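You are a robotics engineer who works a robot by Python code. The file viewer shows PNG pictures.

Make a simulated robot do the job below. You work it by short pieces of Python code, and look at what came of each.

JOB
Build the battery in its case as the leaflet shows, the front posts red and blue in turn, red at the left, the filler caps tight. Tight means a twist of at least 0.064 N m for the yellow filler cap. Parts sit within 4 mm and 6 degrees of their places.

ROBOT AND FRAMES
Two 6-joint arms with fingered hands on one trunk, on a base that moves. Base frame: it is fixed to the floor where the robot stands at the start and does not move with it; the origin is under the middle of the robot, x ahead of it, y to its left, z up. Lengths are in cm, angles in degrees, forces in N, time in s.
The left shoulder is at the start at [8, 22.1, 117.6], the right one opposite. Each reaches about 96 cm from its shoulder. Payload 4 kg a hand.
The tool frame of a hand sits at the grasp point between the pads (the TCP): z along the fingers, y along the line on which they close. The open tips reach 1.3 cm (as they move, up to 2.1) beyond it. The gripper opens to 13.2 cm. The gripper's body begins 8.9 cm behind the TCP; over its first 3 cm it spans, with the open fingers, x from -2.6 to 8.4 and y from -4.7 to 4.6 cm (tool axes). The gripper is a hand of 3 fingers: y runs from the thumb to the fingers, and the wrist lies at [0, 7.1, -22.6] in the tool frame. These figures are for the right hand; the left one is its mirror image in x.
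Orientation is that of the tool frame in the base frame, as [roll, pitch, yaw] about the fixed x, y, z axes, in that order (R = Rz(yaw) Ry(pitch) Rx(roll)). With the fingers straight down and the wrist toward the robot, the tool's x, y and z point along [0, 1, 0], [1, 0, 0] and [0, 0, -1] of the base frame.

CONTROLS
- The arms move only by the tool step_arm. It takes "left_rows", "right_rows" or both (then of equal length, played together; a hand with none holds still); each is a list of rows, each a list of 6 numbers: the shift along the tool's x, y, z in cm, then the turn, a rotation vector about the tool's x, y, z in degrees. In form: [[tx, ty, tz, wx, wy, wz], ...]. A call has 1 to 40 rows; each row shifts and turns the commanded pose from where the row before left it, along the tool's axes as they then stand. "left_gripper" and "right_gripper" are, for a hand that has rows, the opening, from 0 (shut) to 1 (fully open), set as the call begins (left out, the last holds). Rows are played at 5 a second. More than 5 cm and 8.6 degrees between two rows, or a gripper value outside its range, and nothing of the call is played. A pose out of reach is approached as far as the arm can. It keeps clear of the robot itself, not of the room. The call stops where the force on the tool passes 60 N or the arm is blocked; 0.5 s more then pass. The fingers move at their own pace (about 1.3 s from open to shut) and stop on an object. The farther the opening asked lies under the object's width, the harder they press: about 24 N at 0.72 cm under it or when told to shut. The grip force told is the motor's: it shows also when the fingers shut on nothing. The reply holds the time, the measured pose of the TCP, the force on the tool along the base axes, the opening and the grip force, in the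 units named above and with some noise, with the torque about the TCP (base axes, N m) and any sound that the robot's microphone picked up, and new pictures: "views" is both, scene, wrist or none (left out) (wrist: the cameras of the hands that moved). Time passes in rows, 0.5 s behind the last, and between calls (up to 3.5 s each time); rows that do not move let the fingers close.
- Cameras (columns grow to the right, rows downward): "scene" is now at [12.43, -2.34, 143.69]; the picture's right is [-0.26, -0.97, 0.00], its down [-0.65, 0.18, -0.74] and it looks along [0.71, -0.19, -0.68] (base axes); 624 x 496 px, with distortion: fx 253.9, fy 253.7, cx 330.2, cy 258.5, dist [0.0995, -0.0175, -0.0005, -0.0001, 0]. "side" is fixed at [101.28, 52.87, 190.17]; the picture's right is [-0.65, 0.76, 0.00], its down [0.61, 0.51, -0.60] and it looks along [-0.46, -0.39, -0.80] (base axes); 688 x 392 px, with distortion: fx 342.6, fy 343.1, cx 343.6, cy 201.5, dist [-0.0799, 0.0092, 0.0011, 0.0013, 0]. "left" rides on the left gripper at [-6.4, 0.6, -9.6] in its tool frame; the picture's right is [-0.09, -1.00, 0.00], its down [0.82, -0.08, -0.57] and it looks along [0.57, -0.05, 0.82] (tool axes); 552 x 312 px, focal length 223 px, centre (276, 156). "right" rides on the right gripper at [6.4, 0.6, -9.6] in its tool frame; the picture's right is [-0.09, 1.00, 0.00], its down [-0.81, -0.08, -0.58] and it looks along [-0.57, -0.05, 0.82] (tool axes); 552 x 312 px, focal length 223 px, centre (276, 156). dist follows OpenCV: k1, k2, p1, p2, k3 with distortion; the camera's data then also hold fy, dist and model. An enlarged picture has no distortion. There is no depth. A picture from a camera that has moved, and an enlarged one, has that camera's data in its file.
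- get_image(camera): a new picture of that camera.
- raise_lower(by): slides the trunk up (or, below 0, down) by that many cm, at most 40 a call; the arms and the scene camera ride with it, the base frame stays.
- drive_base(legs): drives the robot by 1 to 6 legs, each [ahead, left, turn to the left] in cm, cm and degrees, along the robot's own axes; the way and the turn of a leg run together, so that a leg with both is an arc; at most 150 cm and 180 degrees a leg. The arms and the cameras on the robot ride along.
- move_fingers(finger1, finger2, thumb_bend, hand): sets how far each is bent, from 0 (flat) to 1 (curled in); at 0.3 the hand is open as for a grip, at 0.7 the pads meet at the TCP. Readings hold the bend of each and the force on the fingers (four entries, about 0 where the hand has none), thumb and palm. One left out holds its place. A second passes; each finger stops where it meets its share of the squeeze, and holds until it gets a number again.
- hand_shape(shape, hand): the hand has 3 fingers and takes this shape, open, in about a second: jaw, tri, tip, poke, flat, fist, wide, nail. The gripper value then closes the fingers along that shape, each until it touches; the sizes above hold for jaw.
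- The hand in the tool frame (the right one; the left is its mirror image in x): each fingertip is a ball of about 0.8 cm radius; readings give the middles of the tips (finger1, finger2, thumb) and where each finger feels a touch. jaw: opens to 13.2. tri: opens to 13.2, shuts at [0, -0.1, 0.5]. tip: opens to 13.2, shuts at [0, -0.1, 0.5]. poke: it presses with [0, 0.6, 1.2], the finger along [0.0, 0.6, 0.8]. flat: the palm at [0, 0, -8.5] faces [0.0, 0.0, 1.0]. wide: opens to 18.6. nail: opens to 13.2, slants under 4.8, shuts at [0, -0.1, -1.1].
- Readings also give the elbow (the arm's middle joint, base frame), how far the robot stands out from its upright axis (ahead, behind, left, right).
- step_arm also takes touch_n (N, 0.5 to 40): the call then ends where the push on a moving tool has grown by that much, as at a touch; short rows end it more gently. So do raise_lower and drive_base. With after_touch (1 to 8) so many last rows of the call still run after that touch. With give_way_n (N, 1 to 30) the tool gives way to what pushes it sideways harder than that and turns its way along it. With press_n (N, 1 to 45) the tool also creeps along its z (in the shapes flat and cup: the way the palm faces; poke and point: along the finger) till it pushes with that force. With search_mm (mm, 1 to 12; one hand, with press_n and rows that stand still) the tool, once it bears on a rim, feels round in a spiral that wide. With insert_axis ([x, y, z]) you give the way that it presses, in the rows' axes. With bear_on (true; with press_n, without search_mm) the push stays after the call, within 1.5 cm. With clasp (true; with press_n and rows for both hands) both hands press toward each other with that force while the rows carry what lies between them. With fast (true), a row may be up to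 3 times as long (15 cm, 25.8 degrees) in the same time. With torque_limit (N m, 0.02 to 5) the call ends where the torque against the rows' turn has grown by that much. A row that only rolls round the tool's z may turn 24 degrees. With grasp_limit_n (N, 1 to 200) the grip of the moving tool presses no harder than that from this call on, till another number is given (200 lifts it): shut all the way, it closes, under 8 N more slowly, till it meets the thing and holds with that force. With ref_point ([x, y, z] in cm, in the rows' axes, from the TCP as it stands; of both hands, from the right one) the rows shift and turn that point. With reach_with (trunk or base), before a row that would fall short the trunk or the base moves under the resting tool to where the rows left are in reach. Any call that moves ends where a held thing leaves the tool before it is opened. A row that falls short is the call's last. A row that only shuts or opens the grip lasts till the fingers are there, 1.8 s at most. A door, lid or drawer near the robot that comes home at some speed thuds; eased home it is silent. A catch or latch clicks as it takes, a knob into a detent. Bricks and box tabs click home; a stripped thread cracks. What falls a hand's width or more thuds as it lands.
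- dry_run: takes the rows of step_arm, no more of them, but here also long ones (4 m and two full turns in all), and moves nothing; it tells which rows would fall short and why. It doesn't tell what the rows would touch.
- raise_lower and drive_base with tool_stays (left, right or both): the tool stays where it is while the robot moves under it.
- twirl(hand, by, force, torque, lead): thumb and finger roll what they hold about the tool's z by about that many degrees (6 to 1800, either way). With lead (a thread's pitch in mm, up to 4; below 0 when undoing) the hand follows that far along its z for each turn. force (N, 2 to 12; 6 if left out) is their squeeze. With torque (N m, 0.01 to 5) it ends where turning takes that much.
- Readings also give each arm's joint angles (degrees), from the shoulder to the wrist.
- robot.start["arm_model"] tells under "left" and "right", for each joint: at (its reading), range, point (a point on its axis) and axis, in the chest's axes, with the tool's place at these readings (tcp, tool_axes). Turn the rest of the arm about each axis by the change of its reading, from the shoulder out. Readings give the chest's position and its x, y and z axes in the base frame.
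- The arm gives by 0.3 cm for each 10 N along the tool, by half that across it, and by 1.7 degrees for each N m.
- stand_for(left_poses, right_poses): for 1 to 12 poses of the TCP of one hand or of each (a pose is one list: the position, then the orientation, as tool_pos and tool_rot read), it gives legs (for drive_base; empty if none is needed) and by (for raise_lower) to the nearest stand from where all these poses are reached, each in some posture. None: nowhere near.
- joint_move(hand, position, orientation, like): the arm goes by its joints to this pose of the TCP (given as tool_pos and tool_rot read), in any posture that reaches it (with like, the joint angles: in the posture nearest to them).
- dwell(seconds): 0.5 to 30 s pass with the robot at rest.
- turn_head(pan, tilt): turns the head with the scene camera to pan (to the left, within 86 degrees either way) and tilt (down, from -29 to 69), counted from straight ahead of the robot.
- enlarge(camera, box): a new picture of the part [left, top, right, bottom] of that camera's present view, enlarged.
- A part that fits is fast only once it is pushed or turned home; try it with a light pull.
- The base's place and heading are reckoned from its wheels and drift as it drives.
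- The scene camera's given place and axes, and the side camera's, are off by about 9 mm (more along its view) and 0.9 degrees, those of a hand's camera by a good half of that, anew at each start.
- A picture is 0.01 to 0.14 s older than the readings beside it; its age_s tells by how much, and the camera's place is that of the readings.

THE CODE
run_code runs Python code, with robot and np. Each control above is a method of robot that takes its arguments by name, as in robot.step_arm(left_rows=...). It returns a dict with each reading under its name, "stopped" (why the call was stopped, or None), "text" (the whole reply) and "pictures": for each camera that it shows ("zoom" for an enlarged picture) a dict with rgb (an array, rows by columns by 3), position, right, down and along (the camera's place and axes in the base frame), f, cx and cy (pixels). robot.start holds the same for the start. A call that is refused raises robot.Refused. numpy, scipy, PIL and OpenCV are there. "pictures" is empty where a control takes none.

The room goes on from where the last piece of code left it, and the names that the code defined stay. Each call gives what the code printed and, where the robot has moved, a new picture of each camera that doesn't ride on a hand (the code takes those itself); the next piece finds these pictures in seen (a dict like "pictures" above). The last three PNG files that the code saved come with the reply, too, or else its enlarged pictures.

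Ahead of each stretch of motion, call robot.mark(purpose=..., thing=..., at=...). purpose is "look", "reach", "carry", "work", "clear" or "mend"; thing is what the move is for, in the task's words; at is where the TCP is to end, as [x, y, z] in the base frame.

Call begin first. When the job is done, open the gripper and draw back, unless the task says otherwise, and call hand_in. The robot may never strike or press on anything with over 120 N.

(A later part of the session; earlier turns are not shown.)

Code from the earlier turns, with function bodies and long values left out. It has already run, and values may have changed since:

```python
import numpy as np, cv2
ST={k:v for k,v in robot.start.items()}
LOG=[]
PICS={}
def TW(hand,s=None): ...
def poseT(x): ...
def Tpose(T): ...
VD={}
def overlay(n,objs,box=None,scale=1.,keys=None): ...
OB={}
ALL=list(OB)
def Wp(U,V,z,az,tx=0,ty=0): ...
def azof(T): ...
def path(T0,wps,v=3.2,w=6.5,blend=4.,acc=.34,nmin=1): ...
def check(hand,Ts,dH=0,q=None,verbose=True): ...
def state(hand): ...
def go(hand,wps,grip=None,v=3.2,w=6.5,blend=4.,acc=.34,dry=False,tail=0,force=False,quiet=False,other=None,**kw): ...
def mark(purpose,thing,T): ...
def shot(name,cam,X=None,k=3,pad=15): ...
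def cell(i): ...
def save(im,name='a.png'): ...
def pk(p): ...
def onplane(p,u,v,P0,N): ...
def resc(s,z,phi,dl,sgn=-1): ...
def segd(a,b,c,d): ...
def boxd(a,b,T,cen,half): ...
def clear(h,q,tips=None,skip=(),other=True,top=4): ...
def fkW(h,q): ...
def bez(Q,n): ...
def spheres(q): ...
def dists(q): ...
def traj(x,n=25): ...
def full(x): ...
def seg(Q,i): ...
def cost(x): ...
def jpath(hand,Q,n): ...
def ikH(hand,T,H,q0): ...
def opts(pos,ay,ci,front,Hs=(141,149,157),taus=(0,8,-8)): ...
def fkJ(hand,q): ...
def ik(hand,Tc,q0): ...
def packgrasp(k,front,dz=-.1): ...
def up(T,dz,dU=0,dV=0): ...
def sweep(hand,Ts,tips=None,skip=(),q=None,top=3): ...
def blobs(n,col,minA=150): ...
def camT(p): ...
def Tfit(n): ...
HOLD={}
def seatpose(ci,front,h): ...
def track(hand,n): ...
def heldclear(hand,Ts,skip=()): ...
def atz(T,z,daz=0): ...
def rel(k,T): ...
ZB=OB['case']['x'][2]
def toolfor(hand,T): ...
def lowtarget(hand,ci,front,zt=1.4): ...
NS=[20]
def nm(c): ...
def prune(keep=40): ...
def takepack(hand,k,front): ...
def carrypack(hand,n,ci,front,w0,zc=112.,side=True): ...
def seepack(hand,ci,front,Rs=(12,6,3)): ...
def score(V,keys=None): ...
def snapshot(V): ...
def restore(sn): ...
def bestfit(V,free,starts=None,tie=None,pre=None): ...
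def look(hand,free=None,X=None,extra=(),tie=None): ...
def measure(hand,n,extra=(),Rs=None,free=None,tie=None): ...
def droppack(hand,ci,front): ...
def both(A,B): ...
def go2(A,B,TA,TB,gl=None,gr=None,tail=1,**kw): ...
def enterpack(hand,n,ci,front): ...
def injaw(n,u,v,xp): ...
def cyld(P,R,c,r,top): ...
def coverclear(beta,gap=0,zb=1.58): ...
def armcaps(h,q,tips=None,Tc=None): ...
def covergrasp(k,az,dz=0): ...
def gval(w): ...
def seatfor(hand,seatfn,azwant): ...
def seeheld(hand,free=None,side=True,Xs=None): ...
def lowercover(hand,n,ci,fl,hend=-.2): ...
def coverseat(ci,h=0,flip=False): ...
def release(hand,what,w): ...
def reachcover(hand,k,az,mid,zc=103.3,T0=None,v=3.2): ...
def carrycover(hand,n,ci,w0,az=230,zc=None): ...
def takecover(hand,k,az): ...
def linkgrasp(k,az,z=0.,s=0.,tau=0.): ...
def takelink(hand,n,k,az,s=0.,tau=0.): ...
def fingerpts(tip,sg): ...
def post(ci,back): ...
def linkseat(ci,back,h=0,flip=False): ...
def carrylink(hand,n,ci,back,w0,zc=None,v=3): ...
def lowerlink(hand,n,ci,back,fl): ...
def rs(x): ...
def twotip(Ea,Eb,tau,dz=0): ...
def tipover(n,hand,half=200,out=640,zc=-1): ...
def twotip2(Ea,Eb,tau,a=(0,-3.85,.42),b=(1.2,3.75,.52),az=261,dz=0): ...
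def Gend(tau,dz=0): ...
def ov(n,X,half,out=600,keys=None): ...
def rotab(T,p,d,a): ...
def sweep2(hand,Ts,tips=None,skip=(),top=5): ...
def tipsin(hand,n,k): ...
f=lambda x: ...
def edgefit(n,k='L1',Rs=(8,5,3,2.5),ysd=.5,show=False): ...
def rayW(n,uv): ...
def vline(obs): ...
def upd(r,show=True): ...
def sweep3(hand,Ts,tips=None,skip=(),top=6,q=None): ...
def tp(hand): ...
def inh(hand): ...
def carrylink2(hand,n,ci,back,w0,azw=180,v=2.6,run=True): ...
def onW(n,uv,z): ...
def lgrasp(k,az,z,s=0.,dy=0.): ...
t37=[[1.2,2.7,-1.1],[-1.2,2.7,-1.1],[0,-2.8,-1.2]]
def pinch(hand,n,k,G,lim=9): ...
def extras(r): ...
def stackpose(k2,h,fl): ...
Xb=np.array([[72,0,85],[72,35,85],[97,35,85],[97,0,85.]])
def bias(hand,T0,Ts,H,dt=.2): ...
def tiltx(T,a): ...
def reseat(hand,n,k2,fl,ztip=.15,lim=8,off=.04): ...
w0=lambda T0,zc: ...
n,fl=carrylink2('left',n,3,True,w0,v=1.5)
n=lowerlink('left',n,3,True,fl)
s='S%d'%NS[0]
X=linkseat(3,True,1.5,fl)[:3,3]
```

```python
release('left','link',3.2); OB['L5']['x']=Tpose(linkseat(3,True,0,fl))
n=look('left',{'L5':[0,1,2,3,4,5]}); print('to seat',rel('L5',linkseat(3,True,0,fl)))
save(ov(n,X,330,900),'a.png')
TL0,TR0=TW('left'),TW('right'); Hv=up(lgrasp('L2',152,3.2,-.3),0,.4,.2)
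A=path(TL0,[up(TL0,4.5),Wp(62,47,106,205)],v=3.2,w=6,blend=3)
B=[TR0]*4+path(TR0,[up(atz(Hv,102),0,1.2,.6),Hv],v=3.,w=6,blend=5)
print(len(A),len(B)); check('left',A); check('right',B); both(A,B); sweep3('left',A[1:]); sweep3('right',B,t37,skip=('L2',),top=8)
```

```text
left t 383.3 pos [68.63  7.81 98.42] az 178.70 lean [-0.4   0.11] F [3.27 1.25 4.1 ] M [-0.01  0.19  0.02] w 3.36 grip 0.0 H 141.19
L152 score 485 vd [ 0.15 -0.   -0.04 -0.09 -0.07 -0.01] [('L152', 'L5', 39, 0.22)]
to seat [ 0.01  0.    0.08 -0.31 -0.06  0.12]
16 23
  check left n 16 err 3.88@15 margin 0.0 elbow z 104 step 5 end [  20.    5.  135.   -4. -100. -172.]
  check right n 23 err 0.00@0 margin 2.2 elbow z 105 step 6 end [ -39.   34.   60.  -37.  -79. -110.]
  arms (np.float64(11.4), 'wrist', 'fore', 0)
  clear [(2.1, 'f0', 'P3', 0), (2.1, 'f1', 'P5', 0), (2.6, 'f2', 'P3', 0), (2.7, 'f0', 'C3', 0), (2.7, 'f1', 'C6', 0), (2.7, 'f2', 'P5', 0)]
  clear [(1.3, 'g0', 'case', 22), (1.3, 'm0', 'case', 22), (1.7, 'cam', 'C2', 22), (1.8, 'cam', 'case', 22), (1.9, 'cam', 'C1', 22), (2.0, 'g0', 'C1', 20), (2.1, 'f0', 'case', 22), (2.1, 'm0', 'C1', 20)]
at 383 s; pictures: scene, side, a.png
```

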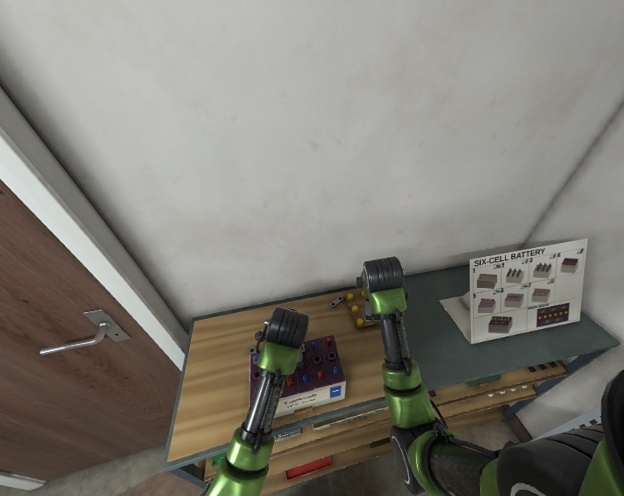

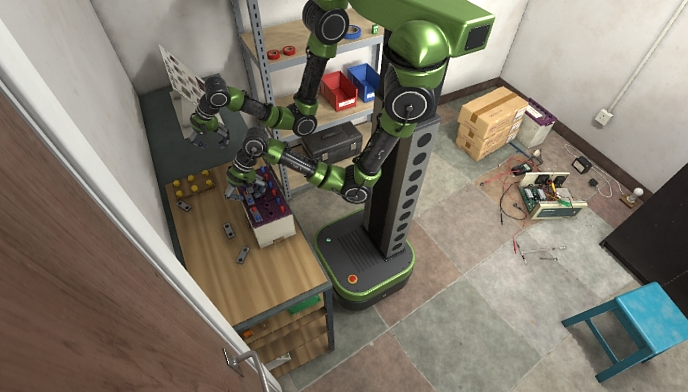

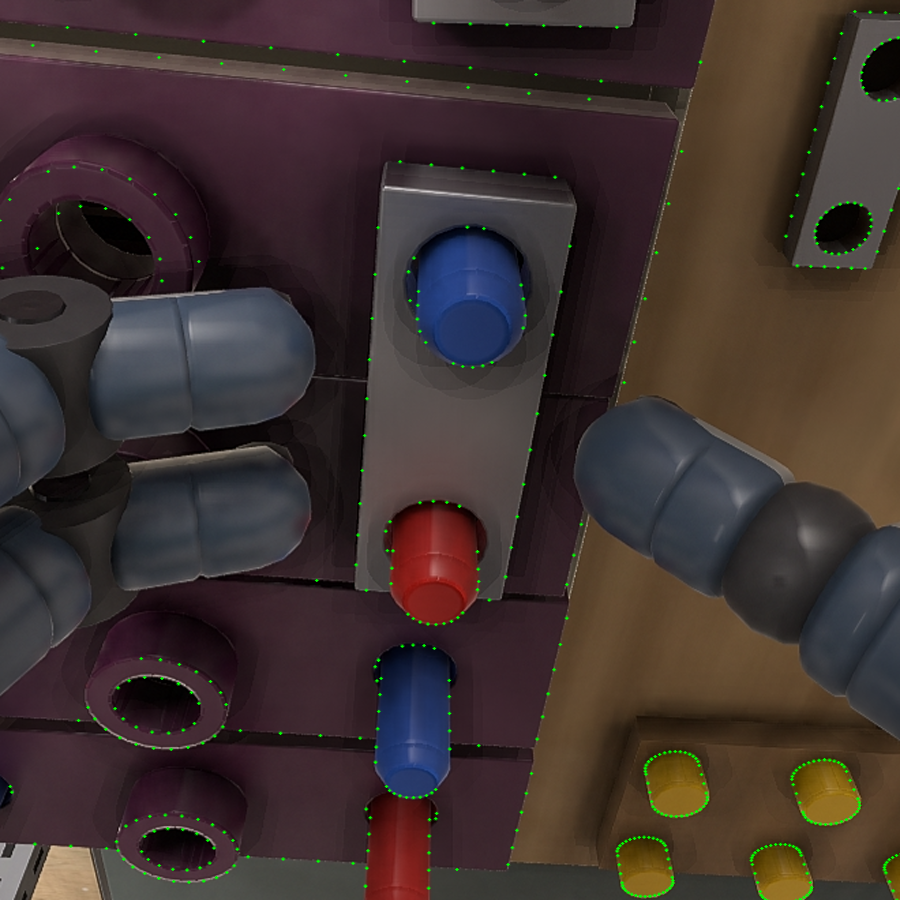

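```python
A=path(TL0,[up(TL0,4.5),Wp(63,46,105,222)],v=3.2,w=6,blend=3); e,mm,q=check('left',A); both(A,B); sweep3('left',A[1:]); assert e<.1
mark('reach','link',Hv)
r=go2(A,B,TL0,TR0,gr=gval(3.7),tail=1)
n=look('right',{'L2':[0,1,5]}); print(OB['L2']['x'],Tpose(np.linalg.inv(lgrasp('L2',152,0,-.3))@Tfit(n)))
print(clear('right',np.array(ST['right_joint angles']),skip=('L2',),top=6))
save(cv2.resize(overlay(n,ALL),None,fx=.8,fy=.8),'a.png')
```

```text
check left n 16 err 0.00@8 margin 7.4 elbow z 104 step 5 end [  18.    6.  133.  -15. -101. -165.]
  arms (np.float64(11.4), 'wrist', 'fore', 0)
  clear [(2.1, 'f0', 'P3', 0), (2.1, 'f1', 'P5', 0), (2.6, 'f0', 'C3', 0), (2.6, 'f1', 'C6', 0), (2.6, 'f2', 'P3', 0), (2.6, 'f2', 'P5', 0)]
left t 389.3 pos [ 62.95  45.96 104.79] az 222.10 lean [0.22 0.06] F [0.62 0.34 0.4 ] M [ 0.    0.   -0.01] w 3.24 grip 0.1 H 140.89
right t 389.3 pos [78.38 20.56 88.52] az 152.00 lean [-0.  0.] F [-0.9  0.4  0.4] M [ 0.02 -0.02  0.  ] w 3.67 grip 0.1 H 140.89
R153 score 72 vd [-0.08  0.06  0.03 -0.03 -0.04 -0.01] [('R153', 'L2', 71, 0.15)]
[77.7  20.19 85.25  0.    0.   47.75] [-0.47 -0.3  -3.26 -0.11 -0.01 -0.08]
[(1.2, 'g0', 'case'), (1.2, 'm0', 'case'), (1.2, 'g0', 'case'), (1.3, 'm0', 'case'), (1.6, 'cam', 'C2'), (1.7, 'cam', 'case')]
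at 389 s; pictures: scene, side, a.png
```

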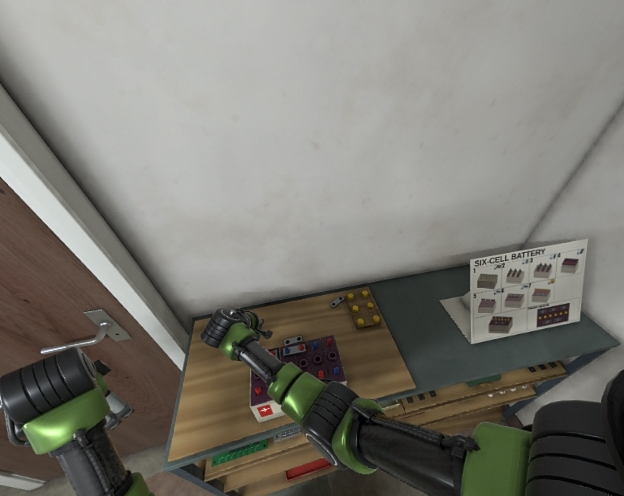

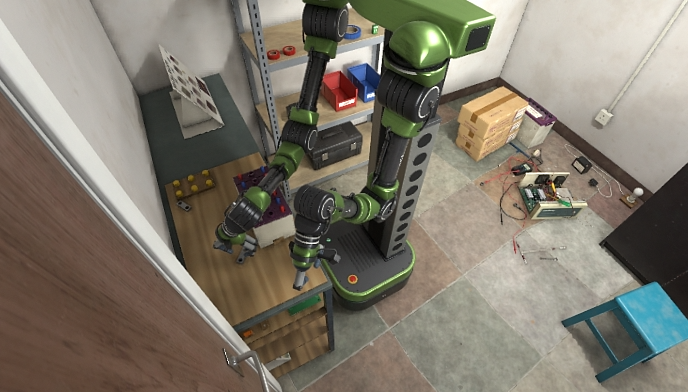

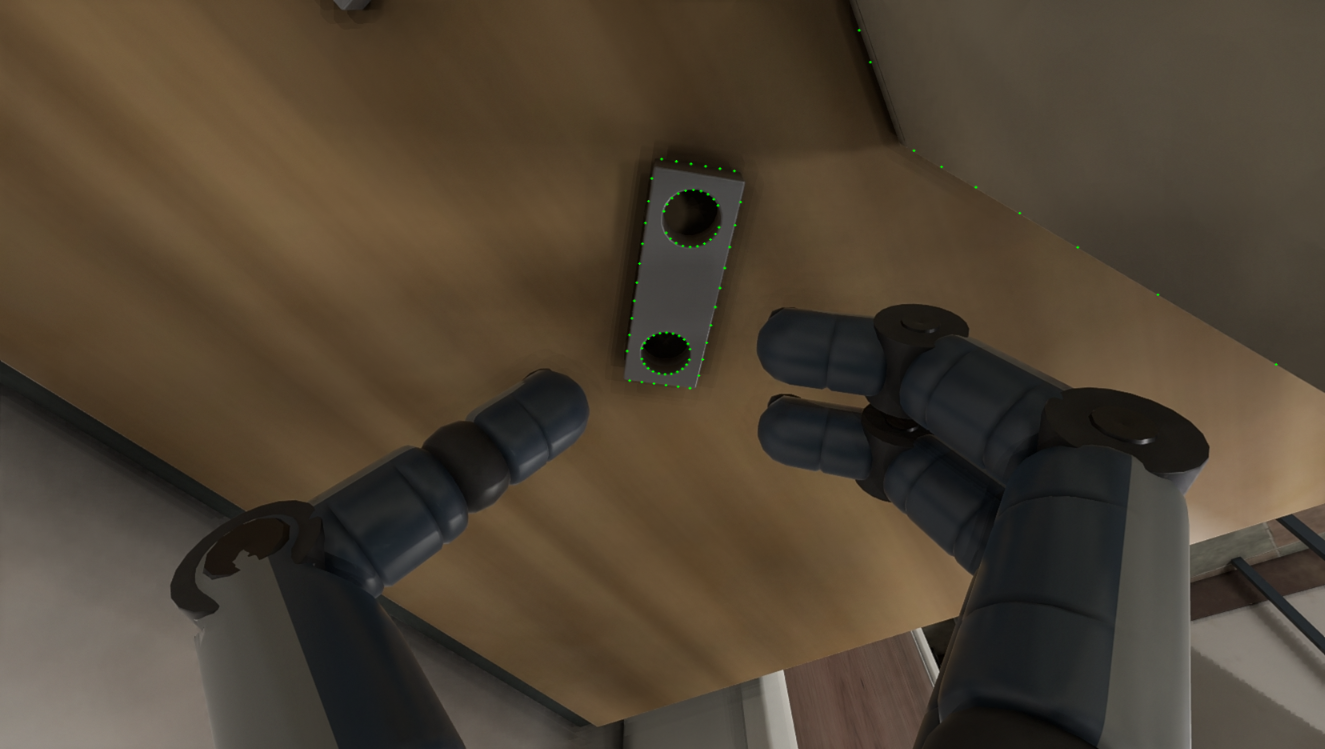

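```python
G=tiltx(lgrasp('L2',151,-.8,-.25),1); q=sweep3('right',[up(G,.4)],t37,skip=('L2',),top=12)
n=pinch('right',n,'L2',G,lim=4.5)
save(ov(n,OB['L2']['x'][:3]+[0,0,.5],330,900),'a.png')
```

```text
clear [(-0.2, 'f0', 'table', 0), (-0.2, 'f1', 'table', 0), (0.0, 'f2', 'table', 0), (0.5, 'cam', 'case', 0), (0.6, 'wrist', 'C1', 0), (0.9, 'm0', 'table', 0), (0.9, 'm1', 'table', 0), (0.9, 'wrist', 'case', 0)]
STOPPED: stopped in row 12 (right hand): the force on the tool changed by as much as was asked; the commanded pose now lies on the row's line, as far along as the tool got
right t 392.3 pos [77.92 20.26 84.77] az 151.01 lean [ 0.82 -0.8 ] F [-0.7 -0.7  0.9] M [-0.03 -0.04  0.  ] w 3.7 grip 0.0 H 140.88
  tips [[1.22, 2.6, -1.09], [-1.19, 2.61, -1.13], [0.04, -2.74, -1.21]] ff [0.0, 0.0, 0.5] touch-off [None, None, [-0.58, 0.08, 1.14]]
right t 394.6 pos [78.01 20.26 84.76] az 150.90 lean [ 0.95 -0.76] F [ 0.94 -1.89  3.8 ] M [-0.03 -0.03 -0.01] w 2.01 grip 4.3 H 140.89
  tips [[1.19, 1.92, -1.13], [-1.19, 1.6, -1.06], [0.07, -1.96, -1.22]] ff [2.0, 1.6, 6.7] touch-off [[0.18, -0.62, 0.08], [0.17, -0.72, -0.1], [-0.23, 0.54, 0.62]]
R154 score 70 vd [-0.08 -0.02 -0.01  0.03 -0.05  0.03] [('R154', 'L2', 70, 0.13)]
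in hand [   0.23    0.11   -0.48 -178.86   -0.07 -169.21] [0.61 0.54 0.78]
at 395 s; pictures: scene, side, a.png
```

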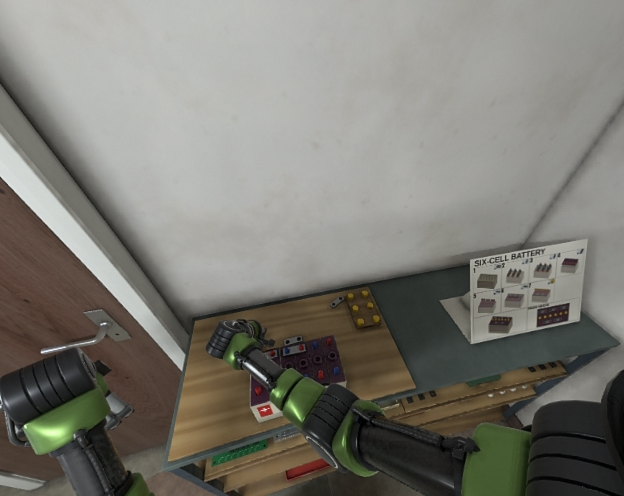

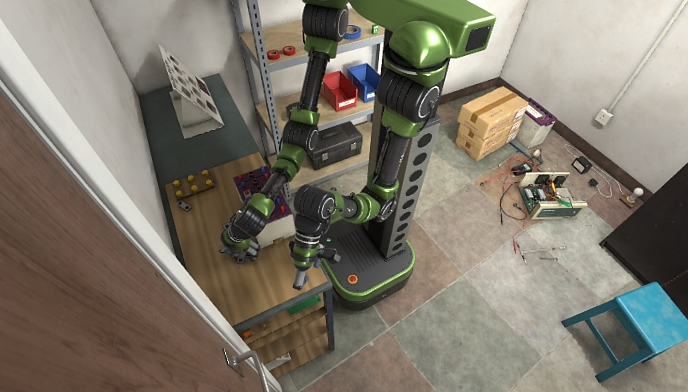

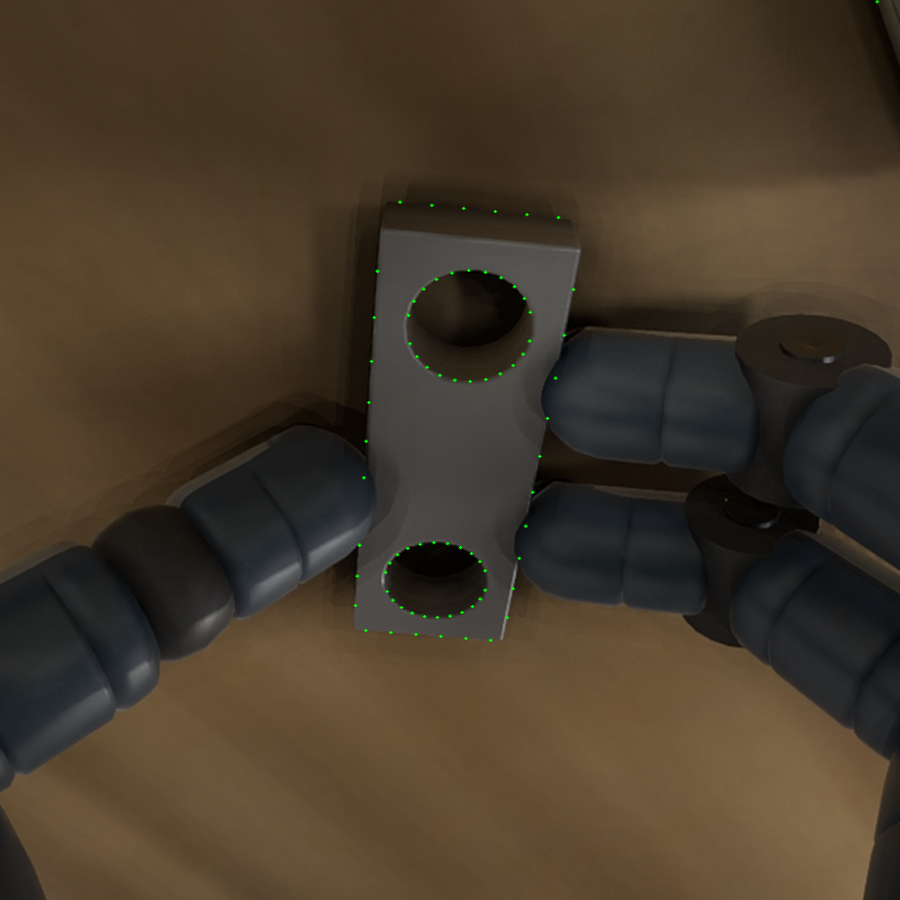

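```python
fl=seatfor('right',lambda f:stackpose('L3',0,f),190); Tst=toolfor('right',stackpose('L3',.55,fl)); T0=Tfit(n); print(azof(Tst))
w=[up(T0,1.1,.25),up(atz(Tst,Tst[2,3],-14),0,1.3,6.5),up(Tst,0,.15)]
kw=dict(T0=T0,v=.6,w=2.2,blend=[.8,3],acc=.34)
Ts=go('right',w,dry=True,**kw); heldclear('right',Ts); sweep3('right',Ts[3:],skip=('L2',),top=12); print(len(Ts))
```

```text
192.64990710883117
  check right n 27 err 0.00@26 margin 5.2 elbow z 106 step 3 end [ -23.   17.   83.   -9.  -60. -167.]
  held [(0.5, 'L3', 15), (3.7, 'case', 0), (4.3, 'P2', 0), (5.2, 'P1', 1)]
  clear [(0.2, 'f1', 'L3', 19), (0.3, 'f0', 'L3', 15), (0.3, 'g0', 'case', 1), (0.3, 'm0', 'case', 1), (0.8, 'f2', 'L3', 22), (0.9, 'f1', 'table', 0), (1.0, 'f0', 'table', 0), (1.0, 'g0', 'P2', 2), (1.1, 'f2', 'table', 0), (1.1, 'g1', 'case', 21), (1.1, 'm0', 'P2', 2), (1.1, 'm1', 'case', 22)]
27
at 395 s; pictures: none, as the robot has not moved
```

```python
w=[up(T0,1.1,.7),up(atz(Tst,Tst[2,3]+.1,-16),0,2.3,7.),up(Tst,0,.15)]
Ts=go('right',w,dry=True,**kw); heldclear('right',Ts); sweep3('right',Ts[3:],skip=('L2',),top=7); print(len(Ts))
mark('carry','link',Tst)
go('right',w,quiet=True,tail=1,**kw); tp('right'); n=inh('right')
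bestfit({n:ALL},{'L2':[0,1,2,3,4,5],'L3':[0,1,5]}); HOLD['right']=('L2',np.linalg.inv(Tfit(n))@poseT(OB['L2']['x'])); print(OB['L3']['x'],rel('L2',stackpose('L3',0,fl)))
save(ov(n,OB['L2']['x'][:3]+[0,0,.5],330,900),'a.png')
```

```text
check right n 27 err 0.00@26 margin 5.2 elbow z 106 step 3 end [ -23.   17.   83.   -9.  -60. -167.]
  held [(0.5, 'L3', 26), (3.7, 'case', 0), (4.4, 'P2', 0), (5.2, 'P1', 0)]
  clear [(0.2, 'f1', 'L3', 19), (0.3, 'f0', 'L3', 15), (0.8, 'f2', 'L3', 23), (0.9, 'f1', 'table', 0), (0.9, 'g0', 'case', 1), (0.9, 'm0', 'case', 1), (1.0, 'f0', 'table', 0)]
27
STOPPED: stopped in row 6 (right hand): the held thing left the tool; the commanded pose is now the measured one
left t 396.0 pos [ 62.98  45.9  104.74] az 222.10 lean [0.22 0.06] F [-0.18  0.47  0.9 ] M [0.02 0.02 0.03] w 3.24 grip 0.1 H 140.89
right t 396.0 pos [78.86 19.77 85.6 ] az 153.20 lean [ 1.07 -0.76] F [ 0.02  0.22 -0.6 ] M [ 0.04 -0.01  0.03] w 1.34 grip 5.0 H 140.89
Traceback (most recent call last):
  File "code170", line 4, in <module>
    go('right',w,quiet=True,tail=1,**kw); tp('right'); n=inh('right')
    ~~^^^^^^^^^^^^^^^^^^^^^^^^^^^^^^^^^^
  File "code141", line 8, in upd
    if 'passed its limit' in s_ or 'blocked' in s_ or 'left the tool' in s_: state('left'); state('right'); raise RuntimeError(s_)
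                                                                                                            ^^^^^^^^^^^^^^^^^^^^^^
RuntimeError: stopped in row 6 (right hand): the held thing left the tool; the commanded pose is now the measured one
at 396 s; pictures: scene, side
```

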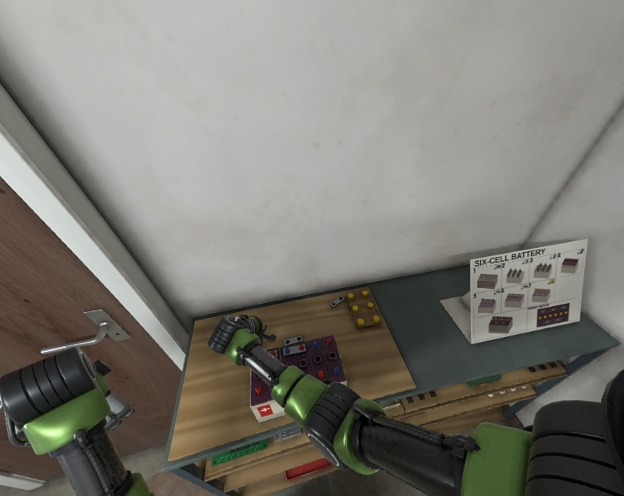

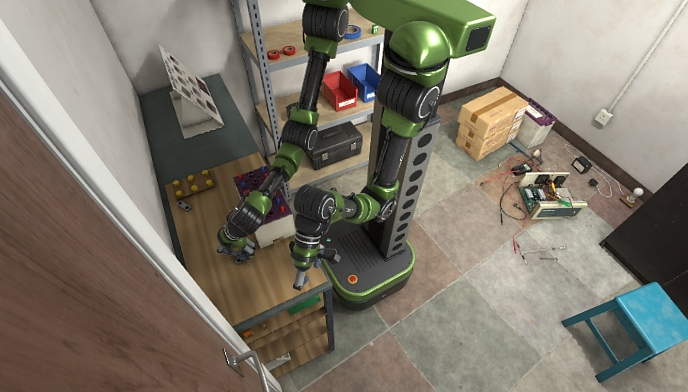

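```python
HOLD.pop('right',None); tp('right')
n=nm('R'); shot(n,'right'); s=nm('S'); shot(s,'side',Xb,6,4)
OB['L2']['x'][2:5]=[ZB,0,0]; OB['L2']['x'][:2]+=[.5,-.1]
bestfit({n:ALL,s:ALL},{'L2':[0,1,5]}); print(OB['L2']['x'])
save(np.hstack([ov(n,OB['L2']['x'][:3]+[0,0,.5],330,900),ov(s,OB['L2']['x'][:3],150,900)]),'a.png')
```

```text
tips [[1.19, 1.5, -1.23], [-1.17, 1.29, -1.16], [-0.03, -1.38, -1.33]] ff [0.1, 0.0, 0.1] touch-off [None, None, None]
R155 score 167 vd [-0.1  -0.01  0.    0.03 -0.05  0.03] [('R155', 'L2', 46, 0.24), ('S156', 'L2', 36, 0.39)]
[78.32 19.94 85.25  0.    0.   54.18]
at 397 s; pictures: a.png
```

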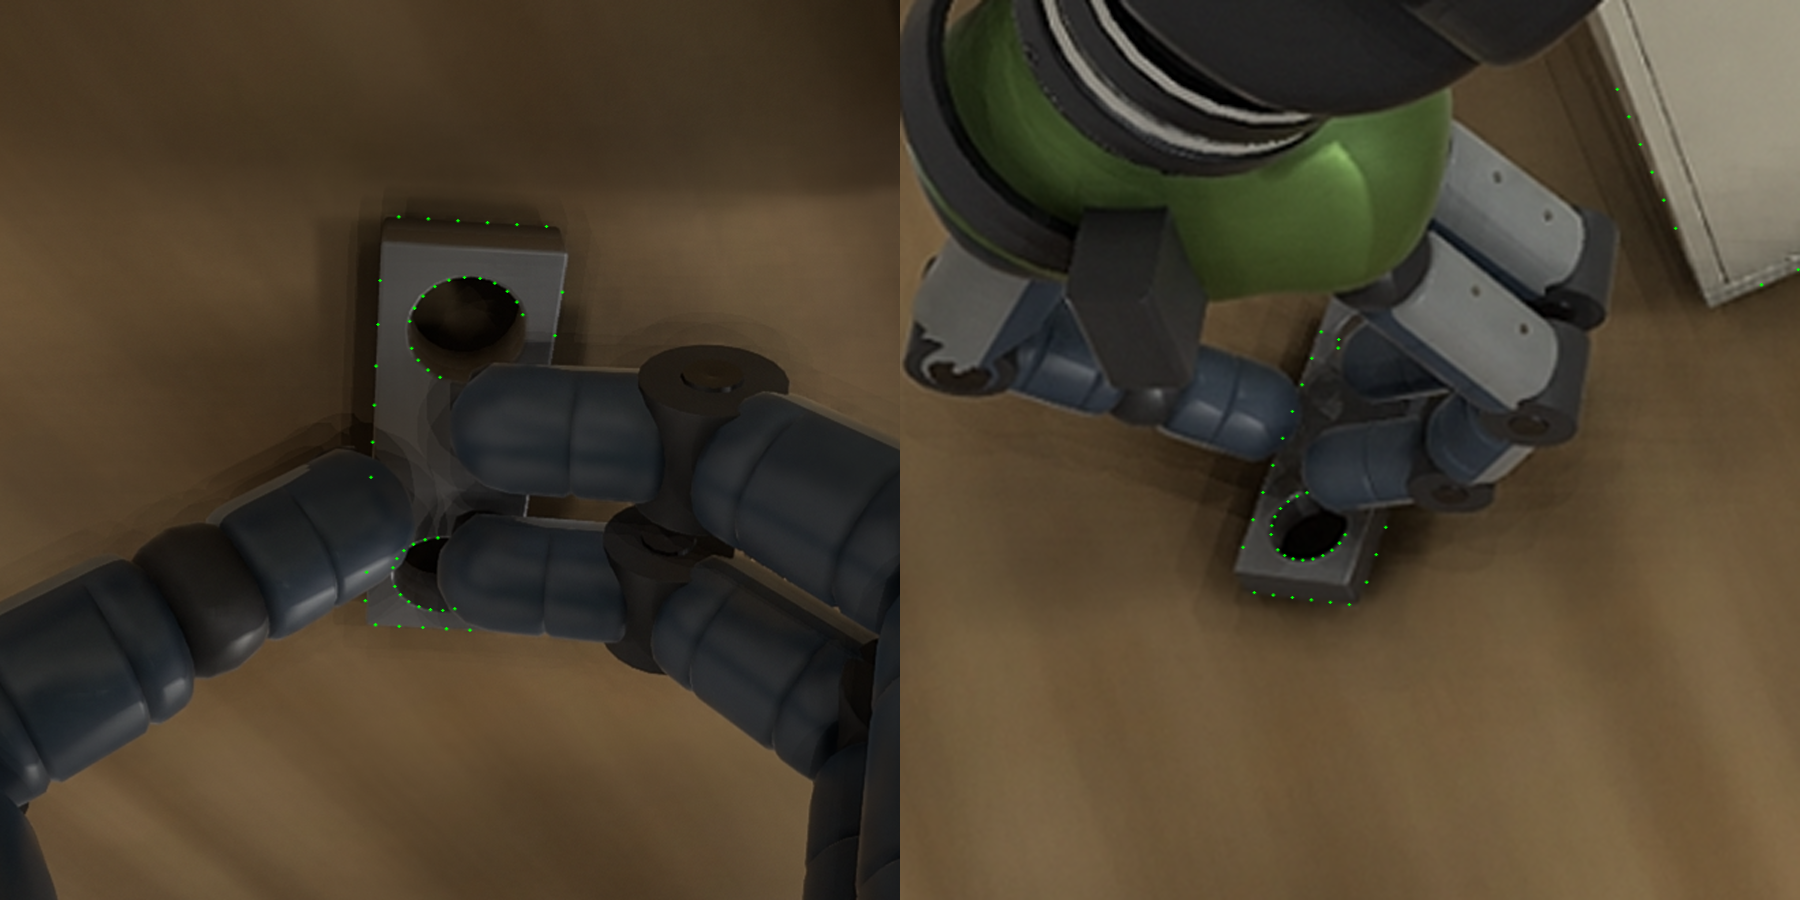

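```python
G=tiltx(linkgrasp('L2',144,-.8,.2),3); print(Tpose(G),azof(G)); t33=[[1.2,2.5,-1.1],[-1.2,2.5,-1.1],[0,-2.6,-1.2]]
sweep3('right',[up(G,.4),up(G,1.6)],t33,skip=('L2',),top=12)
mark('mend','link',G)
go('right',[up(G,1.7)],grip=gval(3.3),T0=Tfit(n),v=.6,w=2.2,tail=1,grasp_limit_n=30,quiet=True); tp('right')
n=look('right',{'L2':[0,1,5]}); print(OB['L2']['x'])
G=tiltx(linkgrasp('L2',144,-.8,.2),3); print(Tpose(np.linalg.inv(G)@Tfit(n)))
n=pinch('right',n,'L2',G,lim=4.5)
save(ov(n,OB['L2']['x'][:3]+[0,0,.5],330,900),'a.png')
```

```text
[  78.45   20.09   84.46 -177.      0.   -125.82] 144.1833770264559
  clear [(-0.3, 'f0', 'table', 0), (-0.3, 'f1', 'table', 0), (0.1, 'f2', 'table', 0), (0.2, 'cam', 'case', 0), (0.3, 'cam', 'C2', 1), (0.6, 'cam', 'C1', 1), (0.6, 'm0', 'table', 0), (0.6, 'm1', 'table', 0), (0.7, 'cam', 'P1', 0), (0.9, 'wrist', 'C1', 0), (1.1, 'cam', 'P2', 1), (1.6, 'cam', 'L1', 1)]
right t 398.4 pos [78.51 20.26 86.02] az 144.19 lean [ 2.55 -1.59] F [ 0.14 -0.37  0.2 ] M [-0.01 -0.04  0.02] w 3.27 grip 0.1 H 140.89
  tips [[1.15, 2.61, -1.04], [-1.2, 2.47, -1.12], [0.05, -2.7, -1.2]] ff [0.0, 0.0, 0.0] touch-off [None, None, None]
R157 score 91 vd [-0.1  -0.01 -0.03  0.04 -0.06  0.02] [('R157', 'L2', 75, 0.21)]
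[78.29 19.94 85.25  0.    0.   54.93]
[-0.02 -0.08 -1.59  0.01 -0.07  0.58]
STOPPED: stopped in row 6 (right hand): the force on the tool changed by as much as was asked; the commanded pose now lies on the row's line, as far along as the tool got
right t 400.3 pos [78.42 20.2  84.83] az 144.69 lean [ 2.59 -1.71] F [-0.37 -0.14  0.3 ] M [-0.    0.04 -0.04] w 3.3 grip 0.1 H 140.88
  tips [[1.15, 2.61, -1.04], [-1.2, 2.47, -1.12], [0.05, -2.7, -1.2]] ff [0.0, 0.0, 0.0] touch-off [None, None, None]
right t 402.6 pos [78.7  20.   84.72] az 144.69 lean [ 2.64 -1.63] F [ 0.64 -0.83  4.4 ] M [0.07 0.02 0.01] w 1.84 grip 4.7 H 140.93
  tips [[1.24, 1.74, -1.1], [-1.23, 1.72, -1.14], [-0.03, -1.75, -1.22]] ff [2.3, 4.4, 6.1] touch-off [[-0.15, -0.66, -0.05], [0.0, -0.42, 0.33], [0.01, 0.71, 0.17]]
R158 score 80 vd [-0.06 -0.01  0.    0.01 -0.04  0.02] [('R158', 'L2', 71, 0.15)]
in hand [   0.28    0.1    -0.51 -176.97   -0.32  179.93] [0.5  0.55 0.81]
at 403 s; pictures: scene, side, a.png
```

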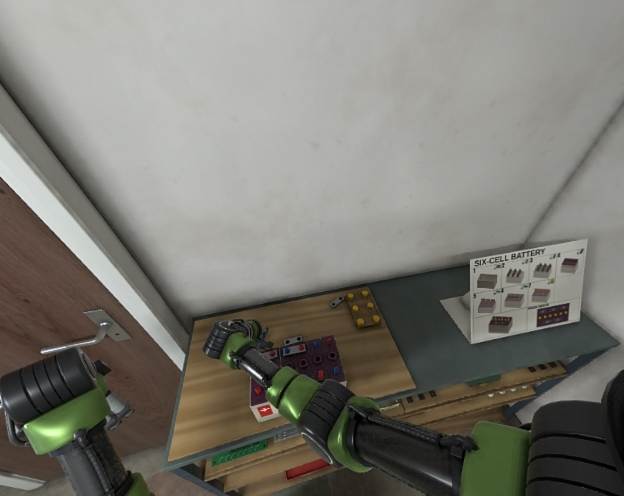

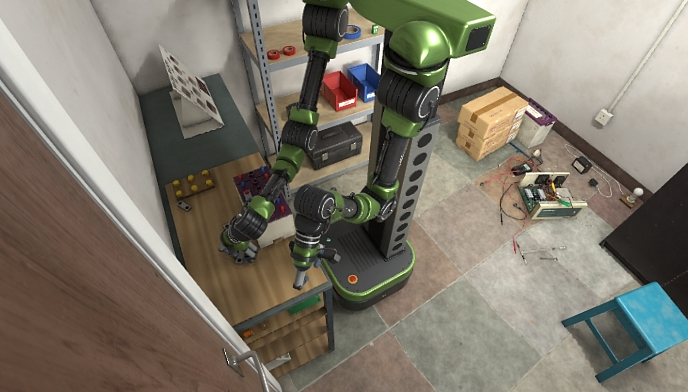

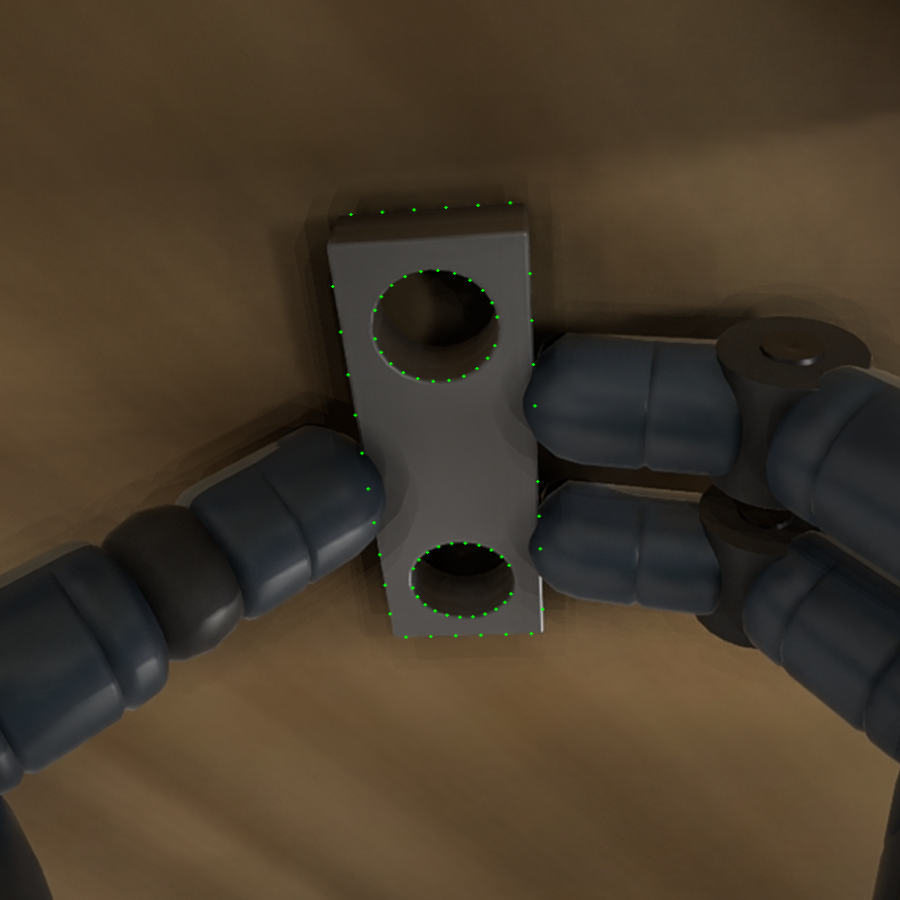

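```python
fl=seatfor('right',lambda f:stackpose('L3',0,f),182); Tst=toolfor('right',stackpose('L3',.55,fl)); T0=Tfit(n); print(azof(Tst))
w=[up(T0,1.25),up(atz(Tst,Tst[2,3]+.1,-16),0,2.2,7.),up(Tst,0,.1)]
kw=dict(T0=T0,v=.6,w=2.2,blend=[.4,3],acc=.34)
Ts=go('right',w,dry=True,**kw); heldclear('right',Ts); sweep3('right',Ts[2:],skip=('L2',),top=9); print(len(Ts))
mark('carry','link',Tst)
go('right',w,quiet=True,tail=1,**kw); tp('right'); n=inh('right')
bestfit({n:ALL},{'L2':[0,1,2,3,4,5],'L3':[0,1,5]}); HOLD['right']=('L2',np.linalg.inv(Tfit(n))@poseT(OB['L2']['x'])); print(OB['L3']['x'],rel('L2',stackpose('L3',0,fl)))
save(ov(n,OB['L2']['x'][:3]+[0,0,.5],330,900),'a.png')
```

```text
181.79014655730228
  check right n 25 err 0.00@24 margin 19.6 elbow z 106 step 3 end [ -25.   17.   83.  -18.  -61. -152.]
  held [(0.5, 'L3', 24), (4.4, 'case', 2), (5.0, 'P2', 1), (5.5, 'P1', 0)]
  clear [(0.2, 'f0', 'L3', 14), (0.2, 'f1', 'L3', 19), (0.4, 'cam', 'case', 0), (0.6, 'cam', 'C2', 0), (0.7, 'f2', 'L3', 21), (0.9, 'cam', 'C1', 0), (0.9, 'f0', 'table', 0), (0.9, 'f1', 'table', 0), (0.9, 'g1', 'case', 22)]
25
STOPPED: stopped in row 5 (right hand): the held thing left the tool; the commanded pose is now the measured one
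left t 404.0 pos [ 62.98  45.9  104.75] az 222.10 lean [0.22 0.06] F [-0.24  0.34  0.  ] M [ 0.02 -0.02 -0.01] w 3.24 grip 0.0 H 140.93
right t 404.0 pos [78.6  19.78 85.83] az 145.90 lean [ 2.57 -1.74] F [-0.04  0.09 -0.5 ] M [-0.02  0.02  0.  ] w 1.19 grip 4.2 H 140.93
Traceback (most recent call last):
  File "code173", line 6, in <module>
    go('right',w,quiet=True,tail=1,**kw); tp('right'); n=inh('right')
    ~~^^^^^^^^^^^^^^^^^^^^^^^^^^^^^^^^^^
  File "code141", line 8, in upd
    if 'passed its limit' in s_ or 'blocked' in s_ or 'left the tool' in s_: state('left'); state('right'); raise RuntimeError(s_)
                                                                                                            ^^^^^^^^^^^^^^^^^^^^^^
RuntimeError: stopped in row 5 (right hand): the held thing left the tool; the commanded pose is now the measured one
at 404 s; pictures: scene, side
```

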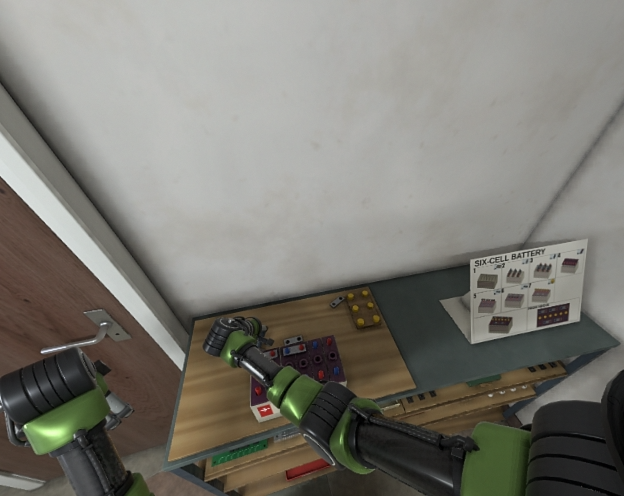

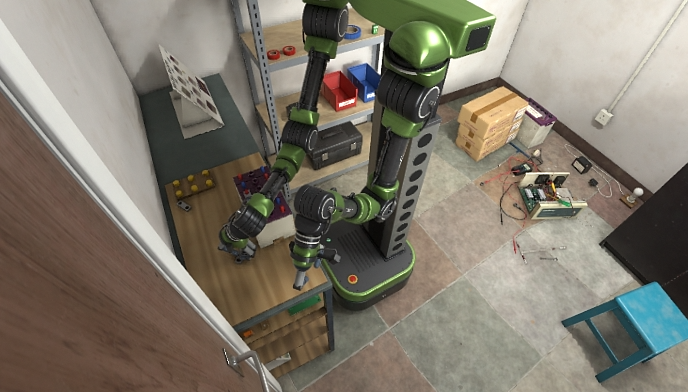

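```python
HOLD.pop('right',None); tp('right')
for L in LOG[-3:]: print(L['t'],L['right_width'],L['right_grip_force'],L['right_bend'],L['right_wrist_force'],[l for l in L['text'].split('\n') if 'heard' in l])
n0=n; n=nm('R'); shot(n,'right'); s=nm('S'); shot(s,'side',Xb,6,4)
print(OB['L2']['x']); OB['L2']['x'][2:5]=[ZB,0,0]
bestfit({n:ALL,s:ALL},{'L2':[0,1,5]}); print(OB['L2']['x'])
save(np.hstack([ov(n,OB['L2']['x'][:3]+[0,0,.5],330,900),ov(s,OB['L2']['x'][:3],150,900)]),'a.png')
```

```text
tips [[1.14, 1.28, -1.23], [-1.22, 1.33, -1.12], [0.1, -1.32, -1.34]] ff [0.1, 0.0, 0.0] touch-off [None, None, None]
400.3 3.3 0.1 [0.65, 0.65, 0.48] [-0.4, 0.0, 0.3] []
402.6 1.84 4.7 [0.7, 0.7, 0.5] [0.3, -1.0, 4.4] []
404.0 1.19 4.2 [0.72, 0.73, 0.53] [0.0, 0.1, -0.5] []
[78.28 19.93 85.29 -0.11  0.22 54.82]
R159 score 178 vd [-0.01 -0.15  0.01  0.08 -0.02  0.05] [('R159', 'L2', 54, 0.25), ('S160', 'L2', 35, 0.41)]
[78.37 19.8  85.25  0.    0.   53.13]
at 404 s; pictures: a.png
```

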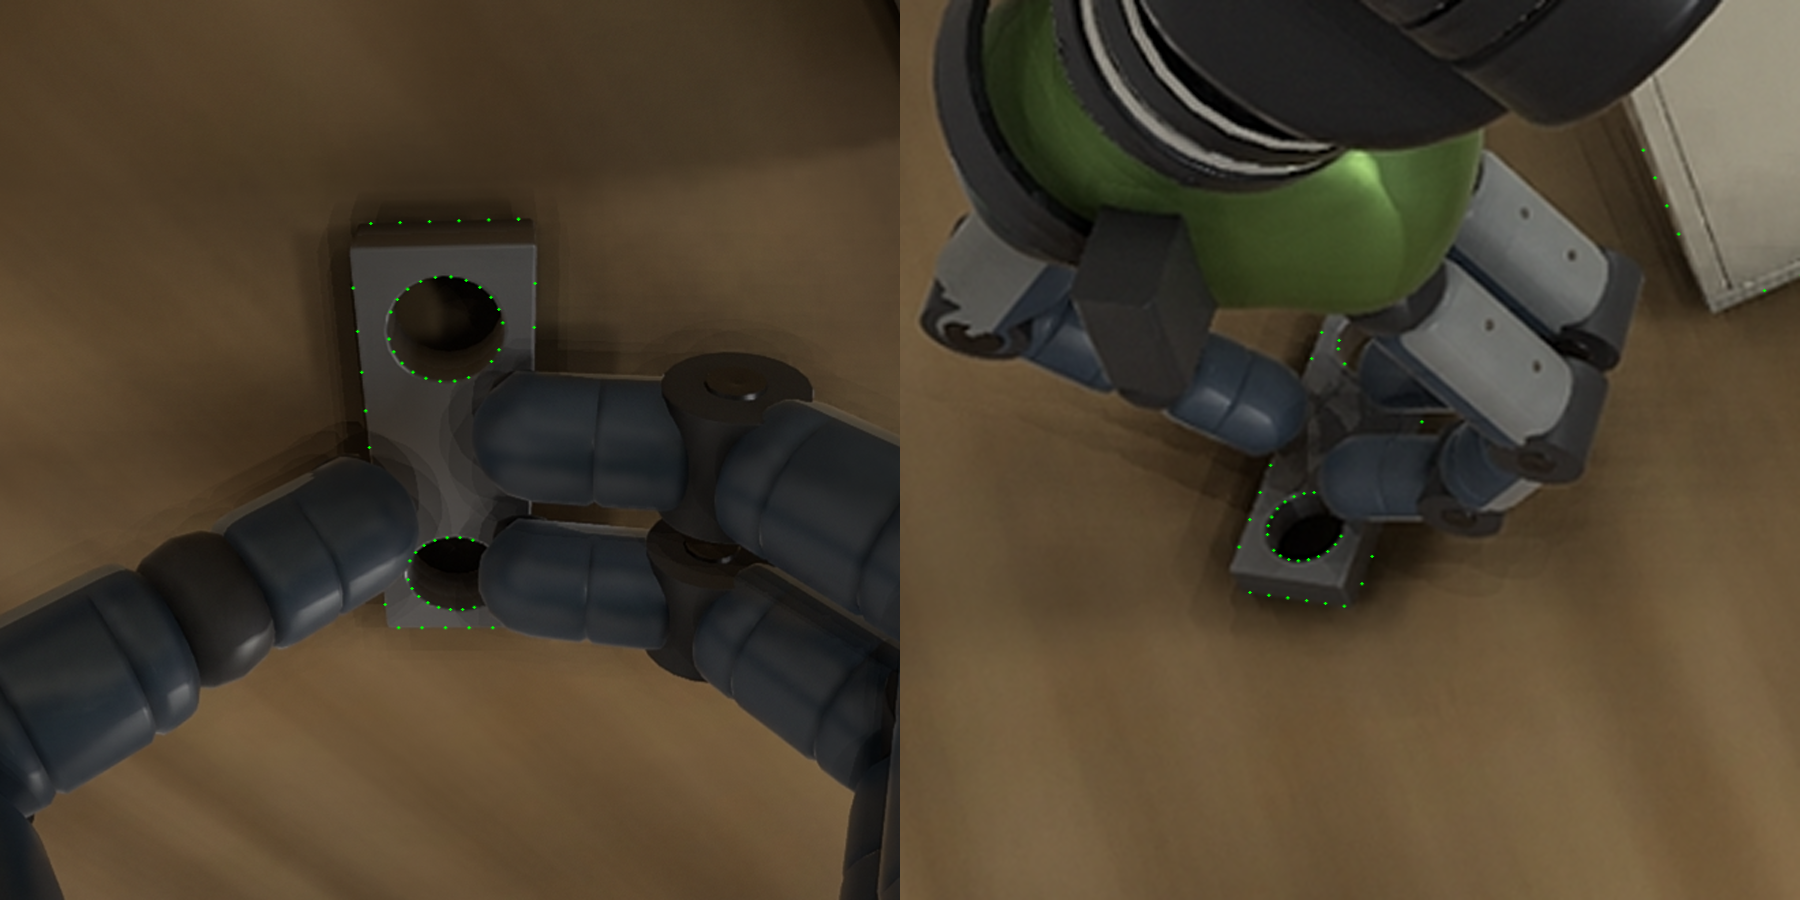

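```python
T1=up(TW('right'),2.6,.6); mark('mend','link',T1)
go('right',[T1],v=1.3,quiet=True,grasp_limit_n=30,grip=gval(3.3))
r=upd(robot.move_fingers(finger1=.52,finger2=.52,thumb_bend=.8,hand='right')); extras(r); print(ST['right_bend']); tp('right')
n=nm('R'); shot(n,'right'); s=nm('S'); Xr=TW('right')[:3,3]; shot(s,'side',np.array([Xr+[9,9,12],Xr-[9,9,4],Xr+[9,-9,0],Xr+[-9,9,0]]),6,4)
nl=nm('L'); shot(nl,'left')
save(np.hstack([tipover(n,'right',400,800,0),tipover(s,'right',170,800,0)]),'a.png'); save(cv2.resize(PICS[nl]['rgb'],None,fx=.7,fy=.7),'b.png')
```

```text
right t 405.9 pos [79.34 19.87 88.48] az 145.80 lean [ 2.56 -1.74] F [-0.8   0.12  0.4 ] M [-0.04 -0.   -0.02] w 3.22 grip 0.2 H 140.97
[0.56, 0.56, 0.81]
  tips [[1.26, 3.16, 0.3], [-1.22, 3.24, 0.28], [-0.03, 0.42, -0.36]] ff [0.1, 0.0, 0.0] touch-off [None, None, None]
Traceback (most recent call last):
  File "code175", line 6, in <module>
    save(np.hstack([tipover(n,'right',400,800,0),tipover(s,'right',170,800,0)]),'a.png'); save(cv2.resize(PICS[nl]['rgb'],None,fx=.7,fy=.7),'b.png')
                    ~~~~~~~^^^^^^^^^^^^^^^^^^^^^
  File "code120", line 2, in tipover
    p=view(n); T=Tfit(n) if PICS[n]['cam']==hand else TW(hand,PICS[n]['st']); X=(T@[0,0,zc,1])[:3]; im=crop(p,X,half,out); u0,v0=projN(p,X); s=out/(2*half)
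                 ~~~~^^^
  File "code53", line 8, in Tfit
    p=PICS[n]; return camT(corr(p,VD[n]))@np.linalg.inv(MOUNT[p['cam']])
                                  ~~^^^
KeyError: 'R161'
at 407 s; pictures: scene, side, 2472_zoom.png, 2473_zoom.png, 2474_zoom.png
```

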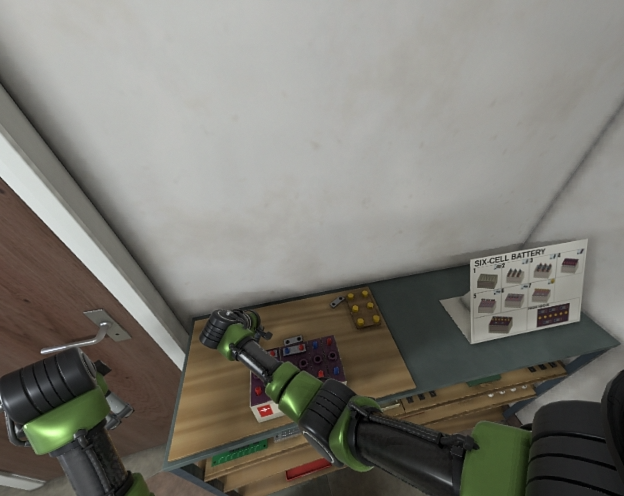

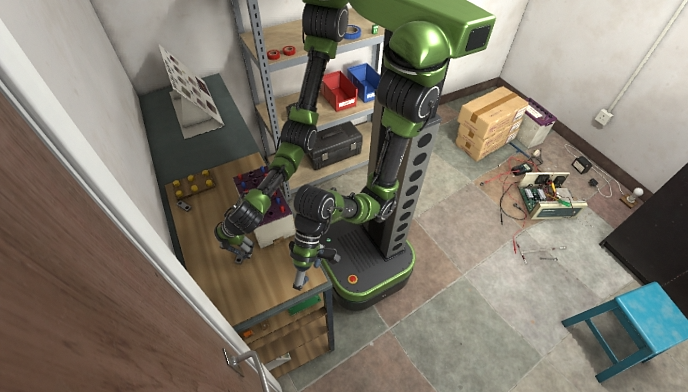

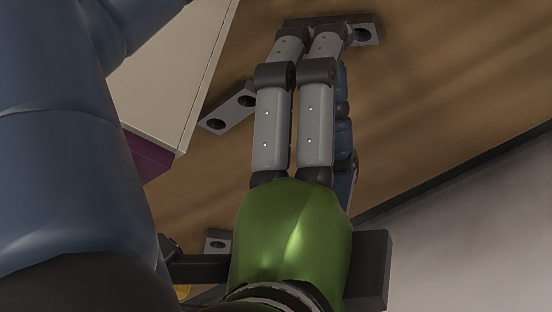

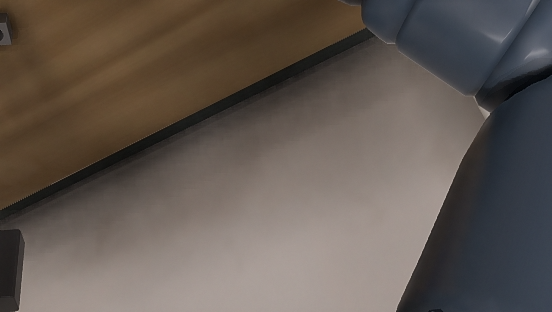

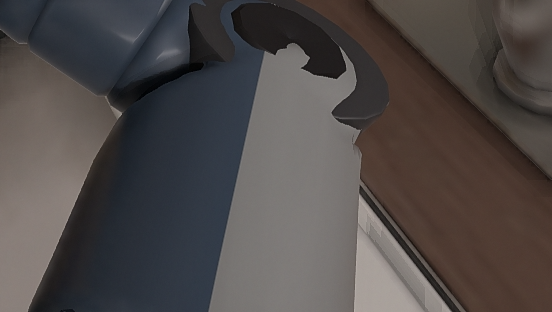

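```python
VD[n]=np.zeros(6)
save(np.hstack([tipover(n,'right',450,900,0),tipover(s,'right',170,900,0)]),'a.png')
r=robot.get_image(camera='right'); print({k:r[k] for k in r if k.startswith('right_') or k=='t'})
```

```text
{}
at 407 s; pictures: a.png
```

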